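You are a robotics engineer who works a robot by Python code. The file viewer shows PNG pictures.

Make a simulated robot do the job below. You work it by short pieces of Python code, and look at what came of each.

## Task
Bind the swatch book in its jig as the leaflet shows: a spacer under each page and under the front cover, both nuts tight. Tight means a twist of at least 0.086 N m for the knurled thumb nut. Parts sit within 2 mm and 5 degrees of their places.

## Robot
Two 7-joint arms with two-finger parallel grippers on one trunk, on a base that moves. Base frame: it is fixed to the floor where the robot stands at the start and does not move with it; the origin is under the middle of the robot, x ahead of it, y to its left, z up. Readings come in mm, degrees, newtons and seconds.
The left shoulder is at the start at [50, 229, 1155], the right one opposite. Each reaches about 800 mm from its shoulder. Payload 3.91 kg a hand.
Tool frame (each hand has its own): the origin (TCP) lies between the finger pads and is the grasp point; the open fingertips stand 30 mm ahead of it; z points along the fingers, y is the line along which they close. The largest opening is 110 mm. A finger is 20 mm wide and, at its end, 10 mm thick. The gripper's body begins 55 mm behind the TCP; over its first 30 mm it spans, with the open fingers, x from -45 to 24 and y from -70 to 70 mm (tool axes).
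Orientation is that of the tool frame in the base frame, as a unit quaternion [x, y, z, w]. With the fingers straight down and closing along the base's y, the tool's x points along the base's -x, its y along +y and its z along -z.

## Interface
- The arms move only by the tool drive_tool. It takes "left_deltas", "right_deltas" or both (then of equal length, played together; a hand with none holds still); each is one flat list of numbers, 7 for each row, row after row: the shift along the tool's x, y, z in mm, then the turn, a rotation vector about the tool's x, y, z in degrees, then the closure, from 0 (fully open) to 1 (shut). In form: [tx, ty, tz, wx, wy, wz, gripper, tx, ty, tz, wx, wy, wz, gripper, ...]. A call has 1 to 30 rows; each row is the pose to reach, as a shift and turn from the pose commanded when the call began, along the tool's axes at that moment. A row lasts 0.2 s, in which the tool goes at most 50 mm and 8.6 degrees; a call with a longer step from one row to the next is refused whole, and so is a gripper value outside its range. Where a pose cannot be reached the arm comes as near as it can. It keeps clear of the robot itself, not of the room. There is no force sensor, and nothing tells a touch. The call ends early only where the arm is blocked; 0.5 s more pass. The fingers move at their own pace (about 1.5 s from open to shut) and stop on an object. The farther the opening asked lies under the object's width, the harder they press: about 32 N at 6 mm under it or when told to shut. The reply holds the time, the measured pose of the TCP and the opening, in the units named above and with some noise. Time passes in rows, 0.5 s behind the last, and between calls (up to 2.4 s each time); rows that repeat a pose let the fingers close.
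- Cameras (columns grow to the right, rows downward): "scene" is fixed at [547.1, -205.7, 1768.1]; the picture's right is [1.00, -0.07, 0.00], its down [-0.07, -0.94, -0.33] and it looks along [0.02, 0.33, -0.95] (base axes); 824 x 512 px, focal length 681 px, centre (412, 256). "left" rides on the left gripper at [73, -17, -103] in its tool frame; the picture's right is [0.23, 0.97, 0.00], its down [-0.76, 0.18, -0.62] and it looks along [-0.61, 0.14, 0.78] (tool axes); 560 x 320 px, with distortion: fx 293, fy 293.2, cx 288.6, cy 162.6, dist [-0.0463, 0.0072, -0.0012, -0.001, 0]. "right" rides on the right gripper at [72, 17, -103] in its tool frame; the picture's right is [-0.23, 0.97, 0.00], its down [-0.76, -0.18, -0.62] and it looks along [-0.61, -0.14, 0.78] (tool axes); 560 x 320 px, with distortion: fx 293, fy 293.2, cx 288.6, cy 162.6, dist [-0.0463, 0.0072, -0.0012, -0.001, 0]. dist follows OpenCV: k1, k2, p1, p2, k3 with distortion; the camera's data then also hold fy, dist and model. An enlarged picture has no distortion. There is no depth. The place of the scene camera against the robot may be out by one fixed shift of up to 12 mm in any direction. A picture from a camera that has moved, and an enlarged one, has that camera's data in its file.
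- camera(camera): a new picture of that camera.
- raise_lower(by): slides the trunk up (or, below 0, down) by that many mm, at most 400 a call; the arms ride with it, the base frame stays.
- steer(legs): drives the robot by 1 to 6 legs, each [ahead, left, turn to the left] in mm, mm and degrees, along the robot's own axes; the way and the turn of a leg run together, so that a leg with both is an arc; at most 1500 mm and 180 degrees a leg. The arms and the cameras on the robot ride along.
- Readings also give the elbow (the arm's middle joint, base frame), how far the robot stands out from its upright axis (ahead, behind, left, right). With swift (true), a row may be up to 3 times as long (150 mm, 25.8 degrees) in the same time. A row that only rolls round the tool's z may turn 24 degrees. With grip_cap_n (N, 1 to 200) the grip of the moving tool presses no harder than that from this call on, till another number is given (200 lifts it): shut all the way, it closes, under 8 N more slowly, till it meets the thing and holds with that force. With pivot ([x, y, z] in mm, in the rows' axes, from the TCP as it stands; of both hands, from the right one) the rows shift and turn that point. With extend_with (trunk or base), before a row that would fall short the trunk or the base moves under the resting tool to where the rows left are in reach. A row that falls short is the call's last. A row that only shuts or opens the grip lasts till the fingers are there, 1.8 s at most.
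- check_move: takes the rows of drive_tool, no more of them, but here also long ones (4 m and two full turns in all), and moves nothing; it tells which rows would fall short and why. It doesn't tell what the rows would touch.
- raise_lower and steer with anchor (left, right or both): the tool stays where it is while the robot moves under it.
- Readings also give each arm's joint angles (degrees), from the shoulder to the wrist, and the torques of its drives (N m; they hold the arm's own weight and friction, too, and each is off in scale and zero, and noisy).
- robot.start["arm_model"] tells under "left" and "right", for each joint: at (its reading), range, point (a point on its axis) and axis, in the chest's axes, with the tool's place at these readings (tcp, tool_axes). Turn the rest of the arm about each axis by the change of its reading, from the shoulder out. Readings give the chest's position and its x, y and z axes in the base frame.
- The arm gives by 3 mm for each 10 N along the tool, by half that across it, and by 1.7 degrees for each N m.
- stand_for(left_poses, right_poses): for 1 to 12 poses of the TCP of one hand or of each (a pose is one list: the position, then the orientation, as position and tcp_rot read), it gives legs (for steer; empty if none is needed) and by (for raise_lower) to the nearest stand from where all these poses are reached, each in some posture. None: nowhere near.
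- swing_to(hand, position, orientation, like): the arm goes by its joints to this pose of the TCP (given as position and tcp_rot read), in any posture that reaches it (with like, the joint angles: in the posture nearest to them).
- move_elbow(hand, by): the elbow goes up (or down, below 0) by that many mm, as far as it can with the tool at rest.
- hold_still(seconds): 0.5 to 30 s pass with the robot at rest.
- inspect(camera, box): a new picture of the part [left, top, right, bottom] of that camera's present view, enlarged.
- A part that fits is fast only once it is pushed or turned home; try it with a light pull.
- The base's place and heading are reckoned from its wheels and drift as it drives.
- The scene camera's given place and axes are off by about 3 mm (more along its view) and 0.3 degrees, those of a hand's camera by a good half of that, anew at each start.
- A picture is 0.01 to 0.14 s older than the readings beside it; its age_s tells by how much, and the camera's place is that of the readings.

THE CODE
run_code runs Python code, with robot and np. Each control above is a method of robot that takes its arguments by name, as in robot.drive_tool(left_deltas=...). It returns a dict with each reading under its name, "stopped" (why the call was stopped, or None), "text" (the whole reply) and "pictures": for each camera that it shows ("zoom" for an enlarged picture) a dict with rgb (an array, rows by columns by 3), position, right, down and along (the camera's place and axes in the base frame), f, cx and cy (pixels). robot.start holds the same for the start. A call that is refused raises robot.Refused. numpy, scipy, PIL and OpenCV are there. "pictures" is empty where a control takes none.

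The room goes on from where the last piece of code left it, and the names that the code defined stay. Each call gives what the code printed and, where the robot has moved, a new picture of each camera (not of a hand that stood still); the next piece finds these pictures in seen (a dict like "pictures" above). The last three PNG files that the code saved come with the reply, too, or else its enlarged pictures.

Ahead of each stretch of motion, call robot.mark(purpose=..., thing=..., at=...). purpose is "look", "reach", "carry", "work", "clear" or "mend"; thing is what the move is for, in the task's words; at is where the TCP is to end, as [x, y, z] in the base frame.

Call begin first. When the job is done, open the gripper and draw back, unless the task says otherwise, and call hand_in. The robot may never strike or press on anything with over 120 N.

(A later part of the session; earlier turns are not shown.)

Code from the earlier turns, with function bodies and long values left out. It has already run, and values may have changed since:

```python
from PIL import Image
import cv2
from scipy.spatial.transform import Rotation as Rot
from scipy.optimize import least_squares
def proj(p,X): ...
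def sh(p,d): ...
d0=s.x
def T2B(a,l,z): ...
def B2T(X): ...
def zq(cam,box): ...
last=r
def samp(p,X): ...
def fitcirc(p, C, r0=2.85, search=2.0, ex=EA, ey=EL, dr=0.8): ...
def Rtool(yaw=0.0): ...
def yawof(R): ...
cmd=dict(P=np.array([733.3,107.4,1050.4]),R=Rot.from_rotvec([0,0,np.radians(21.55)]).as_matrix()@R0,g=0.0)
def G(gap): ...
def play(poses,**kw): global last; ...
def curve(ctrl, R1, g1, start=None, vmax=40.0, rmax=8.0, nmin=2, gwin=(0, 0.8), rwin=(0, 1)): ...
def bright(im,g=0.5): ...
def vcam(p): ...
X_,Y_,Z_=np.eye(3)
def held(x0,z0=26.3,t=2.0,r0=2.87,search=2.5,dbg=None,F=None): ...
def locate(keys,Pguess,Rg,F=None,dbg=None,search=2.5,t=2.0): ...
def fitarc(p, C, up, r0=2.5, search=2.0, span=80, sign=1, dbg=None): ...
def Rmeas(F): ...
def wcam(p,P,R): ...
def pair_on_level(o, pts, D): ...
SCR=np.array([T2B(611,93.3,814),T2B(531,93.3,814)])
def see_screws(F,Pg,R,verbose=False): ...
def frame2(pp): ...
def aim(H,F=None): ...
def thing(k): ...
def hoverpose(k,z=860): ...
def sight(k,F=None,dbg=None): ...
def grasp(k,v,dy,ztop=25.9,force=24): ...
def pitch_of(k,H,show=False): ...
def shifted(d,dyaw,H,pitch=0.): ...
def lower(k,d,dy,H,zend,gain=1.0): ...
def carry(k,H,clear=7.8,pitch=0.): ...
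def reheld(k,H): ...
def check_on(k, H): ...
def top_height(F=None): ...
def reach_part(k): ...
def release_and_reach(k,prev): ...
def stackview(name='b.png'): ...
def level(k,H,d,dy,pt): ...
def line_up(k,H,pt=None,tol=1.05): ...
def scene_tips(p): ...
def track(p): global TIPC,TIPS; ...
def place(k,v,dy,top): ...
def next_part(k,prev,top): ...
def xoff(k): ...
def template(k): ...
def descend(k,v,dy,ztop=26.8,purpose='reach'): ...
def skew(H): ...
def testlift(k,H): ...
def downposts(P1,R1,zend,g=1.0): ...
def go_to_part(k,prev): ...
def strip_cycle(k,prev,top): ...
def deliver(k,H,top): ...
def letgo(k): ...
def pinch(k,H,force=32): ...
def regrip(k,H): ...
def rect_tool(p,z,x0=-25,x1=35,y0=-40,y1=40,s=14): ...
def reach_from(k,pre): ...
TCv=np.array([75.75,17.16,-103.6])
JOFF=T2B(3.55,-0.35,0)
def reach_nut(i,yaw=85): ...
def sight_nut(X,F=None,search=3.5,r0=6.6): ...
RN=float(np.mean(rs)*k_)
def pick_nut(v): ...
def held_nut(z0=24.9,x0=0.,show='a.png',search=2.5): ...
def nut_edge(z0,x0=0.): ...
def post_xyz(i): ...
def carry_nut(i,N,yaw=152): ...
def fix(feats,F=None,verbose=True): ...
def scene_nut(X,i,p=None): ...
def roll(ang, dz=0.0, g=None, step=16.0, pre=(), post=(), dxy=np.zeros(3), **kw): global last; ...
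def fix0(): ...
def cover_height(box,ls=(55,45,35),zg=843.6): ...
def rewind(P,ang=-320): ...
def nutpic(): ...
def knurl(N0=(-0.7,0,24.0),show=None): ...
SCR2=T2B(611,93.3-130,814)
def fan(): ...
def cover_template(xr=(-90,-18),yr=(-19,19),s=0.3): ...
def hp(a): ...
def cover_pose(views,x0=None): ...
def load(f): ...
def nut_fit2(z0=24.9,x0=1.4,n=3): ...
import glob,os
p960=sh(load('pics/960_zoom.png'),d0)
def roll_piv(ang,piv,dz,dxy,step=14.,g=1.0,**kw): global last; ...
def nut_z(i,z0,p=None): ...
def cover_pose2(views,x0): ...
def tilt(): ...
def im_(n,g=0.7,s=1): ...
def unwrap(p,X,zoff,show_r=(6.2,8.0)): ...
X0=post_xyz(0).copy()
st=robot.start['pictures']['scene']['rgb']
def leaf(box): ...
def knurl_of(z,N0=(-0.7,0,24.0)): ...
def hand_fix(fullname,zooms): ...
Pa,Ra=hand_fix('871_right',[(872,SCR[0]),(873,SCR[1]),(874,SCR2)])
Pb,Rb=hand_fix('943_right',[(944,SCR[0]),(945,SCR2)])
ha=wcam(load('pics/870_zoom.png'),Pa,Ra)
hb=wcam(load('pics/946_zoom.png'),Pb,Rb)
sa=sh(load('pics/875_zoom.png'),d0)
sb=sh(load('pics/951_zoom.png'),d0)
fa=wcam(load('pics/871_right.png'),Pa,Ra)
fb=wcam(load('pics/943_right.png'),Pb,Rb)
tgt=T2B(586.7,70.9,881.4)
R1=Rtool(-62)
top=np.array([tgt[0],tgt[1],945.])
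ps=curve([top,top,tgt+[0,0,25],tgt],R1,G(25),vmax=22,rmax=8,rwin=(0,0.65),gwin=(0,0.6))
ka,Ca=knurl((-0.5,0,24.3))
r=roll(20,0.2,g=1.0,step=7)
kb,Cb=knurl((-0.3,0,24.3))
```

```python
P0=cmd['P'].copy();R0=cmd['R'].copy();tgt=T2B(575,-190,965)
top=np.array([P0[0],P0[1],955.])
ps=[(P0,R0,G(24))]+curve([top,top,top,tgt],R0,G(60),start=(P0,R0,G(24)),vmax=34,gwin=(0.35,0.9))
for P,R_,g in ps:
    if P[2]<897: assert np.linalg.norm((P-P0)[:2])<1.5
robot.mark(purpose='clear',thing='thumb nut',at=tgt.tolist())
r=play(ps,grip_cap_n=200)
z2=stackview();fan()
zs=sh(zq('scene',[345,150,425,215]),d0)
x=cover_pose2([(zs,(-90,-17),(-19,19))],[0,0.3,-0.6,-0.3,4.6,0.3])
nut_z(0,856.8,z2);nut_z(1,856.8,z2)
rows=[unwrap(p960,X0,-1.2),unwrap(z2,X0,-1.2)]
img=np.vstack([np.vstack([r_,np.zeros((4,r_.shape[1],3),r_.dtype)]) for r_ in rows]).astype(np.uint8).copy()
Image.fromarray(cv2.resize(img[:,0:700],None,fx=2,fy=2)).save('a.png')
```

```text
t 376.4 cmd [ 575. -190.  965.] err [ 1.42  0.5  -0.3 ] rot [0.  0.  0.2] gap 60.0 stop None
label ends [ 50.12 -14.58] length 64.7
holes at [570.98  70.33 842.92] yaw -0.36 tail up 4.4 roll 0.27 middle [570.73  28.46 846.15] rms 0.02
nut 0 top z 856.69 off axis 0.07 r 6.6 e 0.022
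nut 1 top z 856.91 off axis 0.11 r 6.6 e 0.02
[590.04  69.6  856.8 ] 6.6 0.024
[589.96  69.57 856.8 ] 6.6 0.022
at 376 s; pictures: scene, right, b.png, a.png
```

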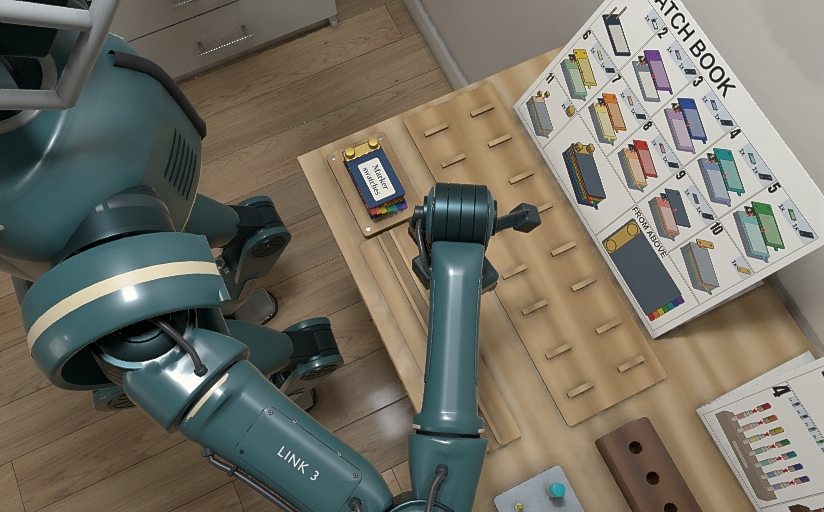

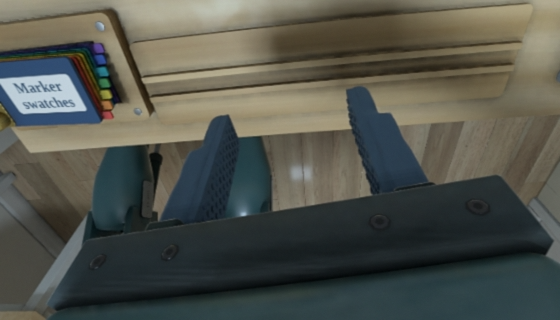

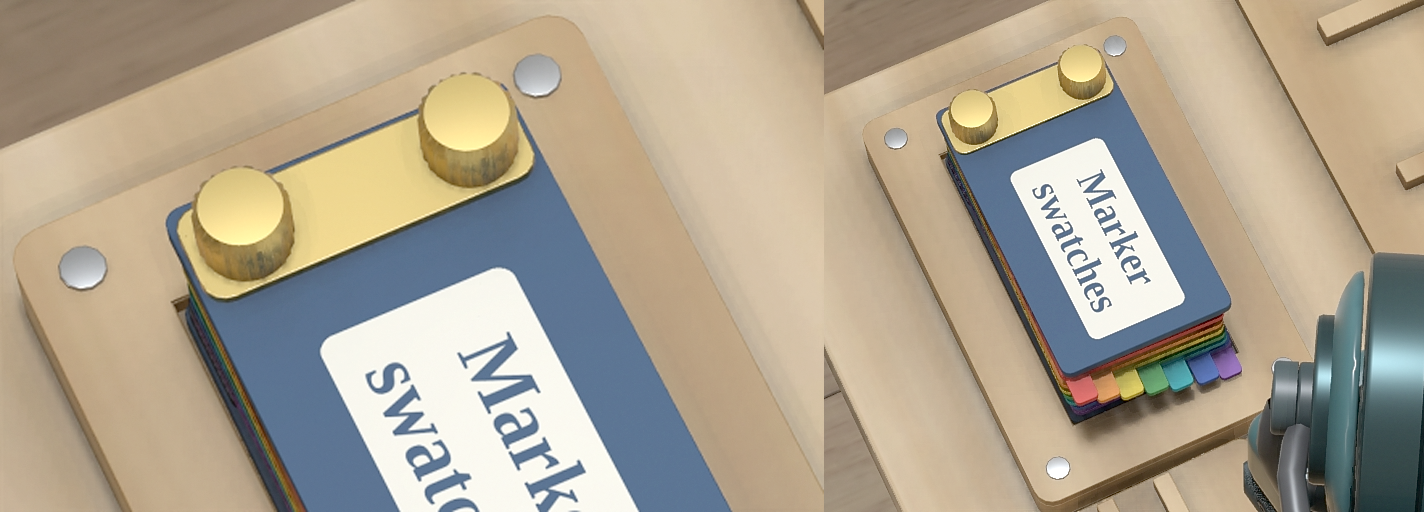

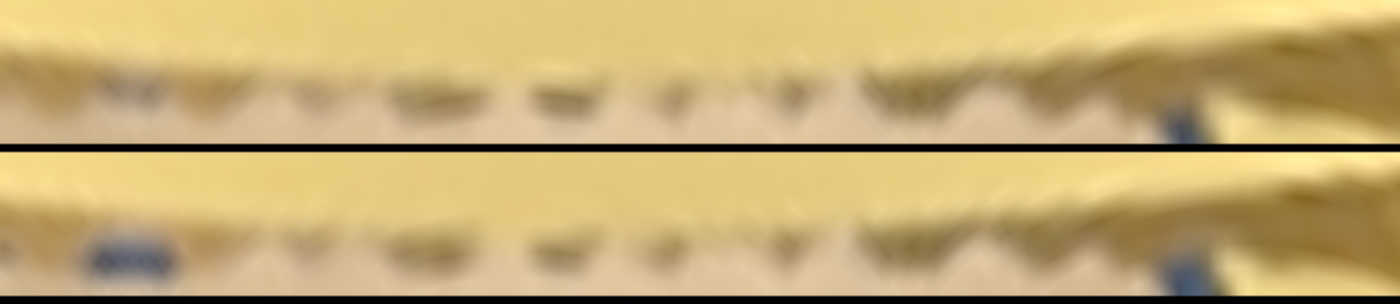

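```python
allz=sorted(glob.glob('pics/*_zoom.png'),key=lambda f:int(f[5:].split('_')[0]))
info=[]
for f in allz:
    n=int(f[5:].split('_')[0])
    if n<768: continue
    p=load(f)
    if p['position'][2]>1200: continue
    V=vcam(p);uv=proj(V,np.array([0,0,24.3]))[0]
    if p['f']>1700 and 200<uv[0]<360 and 120<uv[1]<260: info.append((n,round(yawof(Rmeas(p)),1),round(B2T(p['position']-Rmeas(p)@np.array([72,17,-103.]))[0])))
print(info)
```

```text
[(857, np.float64(86.2), 585), (859, np.float64(0.2), 587), (864, np.float64(0.3), 587), (867, np.float64(-52.0), 587), (877, np.float64(-162.1), 586), (890, np.float64(156.3), 585), (892, np.float64(-0.0), 587), (898, np.float64(-163.2), 586), (902, np.float64(87.0), 587), (904, np.float64(-0.8), 585), (910, np.float64(-0.7), 585), (912, np.float64(-24.6), 586), (932, np.float64(-24.8), 585), (934, np.float64(-49.7), 587), (937, np.float64(-74.8), 587), (998, np.float64(152.1), 549), (1000, np.float64(-163.5), 548), (1008, np.float64(164.2), 549), (1015, np.float64(164.2), 549), (1017, np.float64(-160.0), 548), (1020, np.float64(164.3), 547), (1022, np.float64(-160.0), 547), (1032, np.float64(164.1), 548), (1034, np.float64(-160.0), 547), (1043, np.float64(164.3), 548), (1045, np.float64(-69.8), 550), (1056, np.float64(-69.8), 550), (1058, np.float64(-158.2), 548), (1065, np.float64(-158.1), 548), (1069, np.float64(-158.1), 548), (1074, np.float64(-47.8), 548), (1080, np.float64(-71.8), 548), (1085, np.float64(-71.8), 548), (1087, np.float64(-91.5), 548), (1109, np.float64(-61.8), 585), (1115, np.float64(-81.6), 585)]
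at 376 s; pictures: none, as the robot has not moved
```

```python
def strip(n,N0,zt=24.3):
    z=vcam(load(f'pics/{n}_zoom.png'));X=np.array([N0,0,zt],float)
    C,r_,e,_=fitcirc(z,X,r0=RN,search=2.0,ex=X_,ey=Y_,dr=0.3)
    th=np.radians(np.arange(115,245,0.125));rr=np.arange(6.45,7.5,0.0125)
    U=np.stack([np.cos(th),np.sin(th),0*th],1)
    im=samp(z,C+rr[:,None,None]*U[None]);lo,hi=np.percentile(im,[2,99]);im=np.clip((im-lo)/(hi-lo),0,1)*255
    k=np.ascontiguousarray(im.astype(np.uint8));cv2.putText(k,f"{n} {yawof(Rmeas(load(f'pics/{n}_zoom.png'))):.0f}",(2,16),0,0.6,(255,0,255),2);return k
ns=[(772,-0.4),(795,-0.4),(898,-0.7),(902,-0.7),(904,-0.7),(937,-0.7),(998,1.7),(1000,1.6),(1043,-1),(1056,-0.9),(1058,-1.4),(1074,0),(1085,0),(1087,-0.4)]
Image.fromarray(np.vstack([strip(*a) for a in ns])).save('a.png')
```

```text
Traceback (most recent call last):
  File "code152", line 9, in <module>
    Image.fromarray(np.vstack([strip(*a) for a in ns])).save('a.png')
                               ~~~~~^^^^
  File "code152", line 2, in strip
    z=vcam(load(f'pics/{n}_zoom.png'));X=np.array([N0,0,zt],float)
           ~~~~^^^^^^^^^^^^^^^^^^^^^^
  File "code109", line 4, in load
    j=json.load(open(f[:-4]+'.json'));p={k:(np.array(v) if isinstance(v,list) else v) for k,v in j.items()};p['rgb']=np.array(Image.open(f).convert('RGB'));return p
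                ~~~~^^^^^^^^^^^^^^^^
FileNotFoundError: [Errno 2] No such file or directory: 'pics/795_zoom.json'
at 376 s; pictures: none, as the robot has not moved
```

```python
print([f for f in allz if 770<=int(f[5:].split('_')[0])<=840])
ns=[(772,-0.4),(796,-0.4),(898,-0.7),(902,-0.7),(904,-0.7),(937,-0.7),(998,1.7),(1000,1.6),(1043,-1),(1056,-0.9),(1058,-1.4),(1074,0),(1085,0),(1087,-0.4)]
Image.fromarray(np.vstack([strip(*a) for a in ns if os.path.exists(f'pics/{a[0]}_zoom.png')])).save('a.png')
```

```text
['pics/772_zoom.png', 'pics/773_zoom.png', 'pics/776_zoom.png', 'pics/777_zoom.png', 'pics/779_zoom.png', 'pics/781_zoom.png', 'pics/782_zoom.png', 'pics/783_zoom.png', 'pics/786_zoom.png', 'pics/787_zoom.png', 'pics/790_zoom.png', 'pics/791_zoom.png', 'pics/794_zoom.png', 'pics/796_zoom.png', 'pics/797_zoom.png', 'pics/801_zoom.png', 'pics/802_zoom.png', 'pics/804_zoom.png', 'pics/805_zoom.png', 'pics/809_zoom.png', 'pics/810_zoom.png', 'pics/811_zoom.png', 'pics/814_zoom.png', 'pics/817_zoom.png', 'pics/819_zoom.png', 'pics/821_zoom.png', 'pics/826_zoom.png', 'pics/827_zoom.png', 'pics/829_zoom.png', 'pics/833_zoom.png', 'pics/835_zoom.png', 'pics/836_zoom.png']
at 376 s; pictures: a.png
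```

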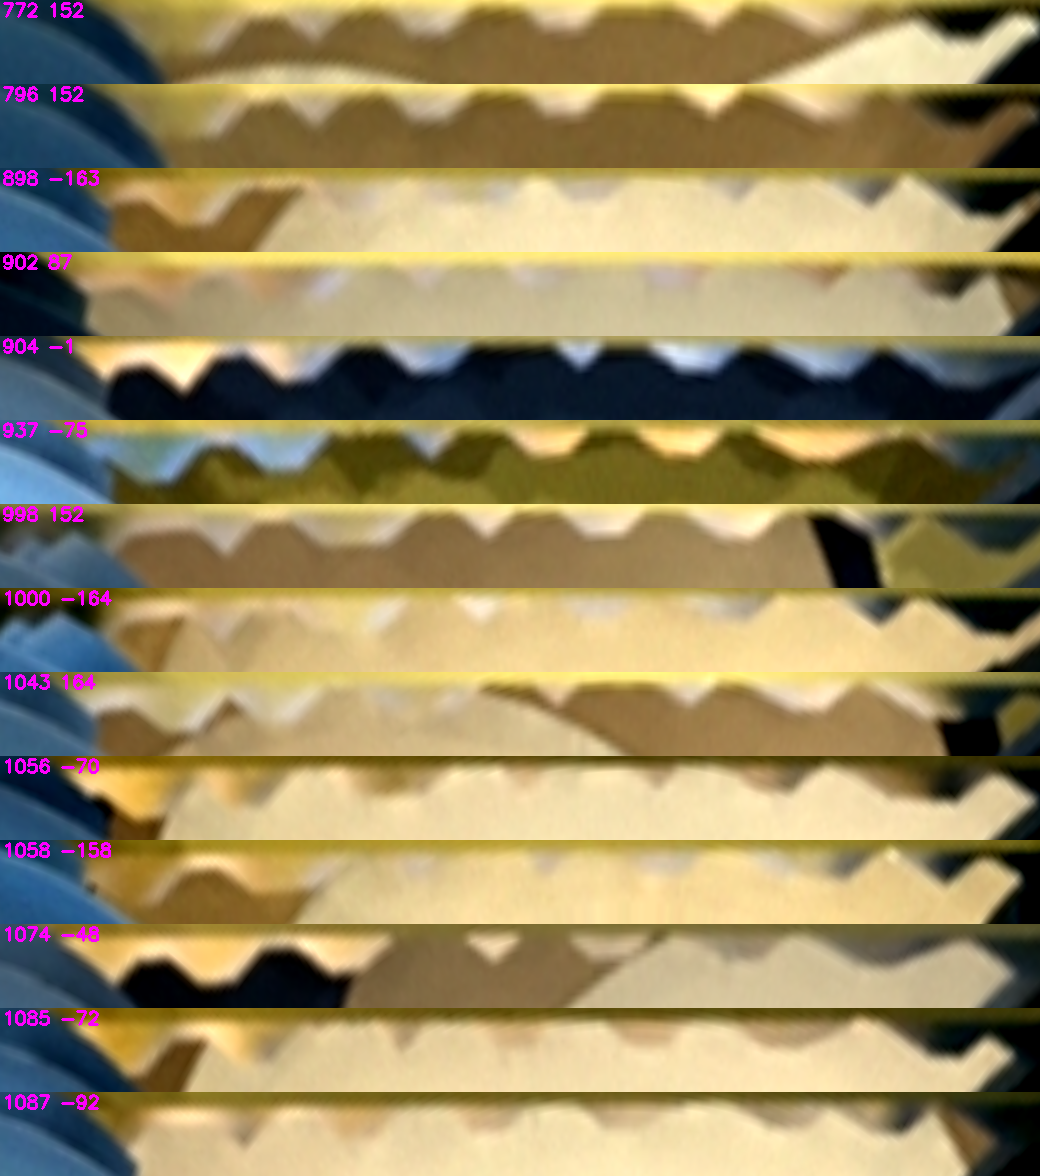

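```python
now=robot.camera(camera='scene')['pictures']['scene']['rgb']
Image.fromarray(np.hstack([st[:,270:],now[:,270:]])).save('a.png')
print(last['right_position'],last['right_finger_gap'],last['left_position'],last['left_finger_gap'])
```

```text
[605.7, 36.0, 964.7] 60.0 [459.2, 508.8, 1061.6] 109.8
at 376 s; pictures: a.png
```

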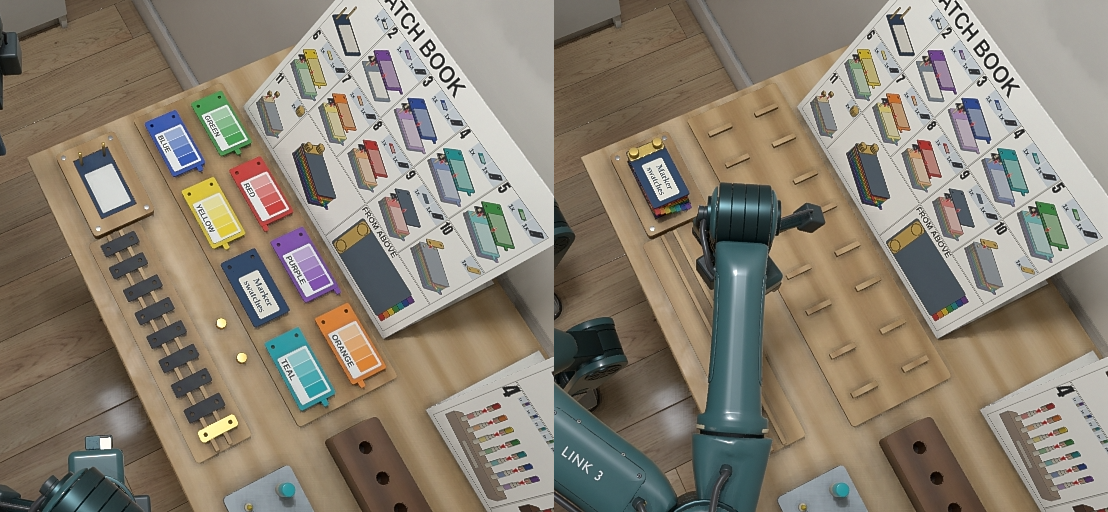

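Request:
hand_in()

```text
Handed in.
```

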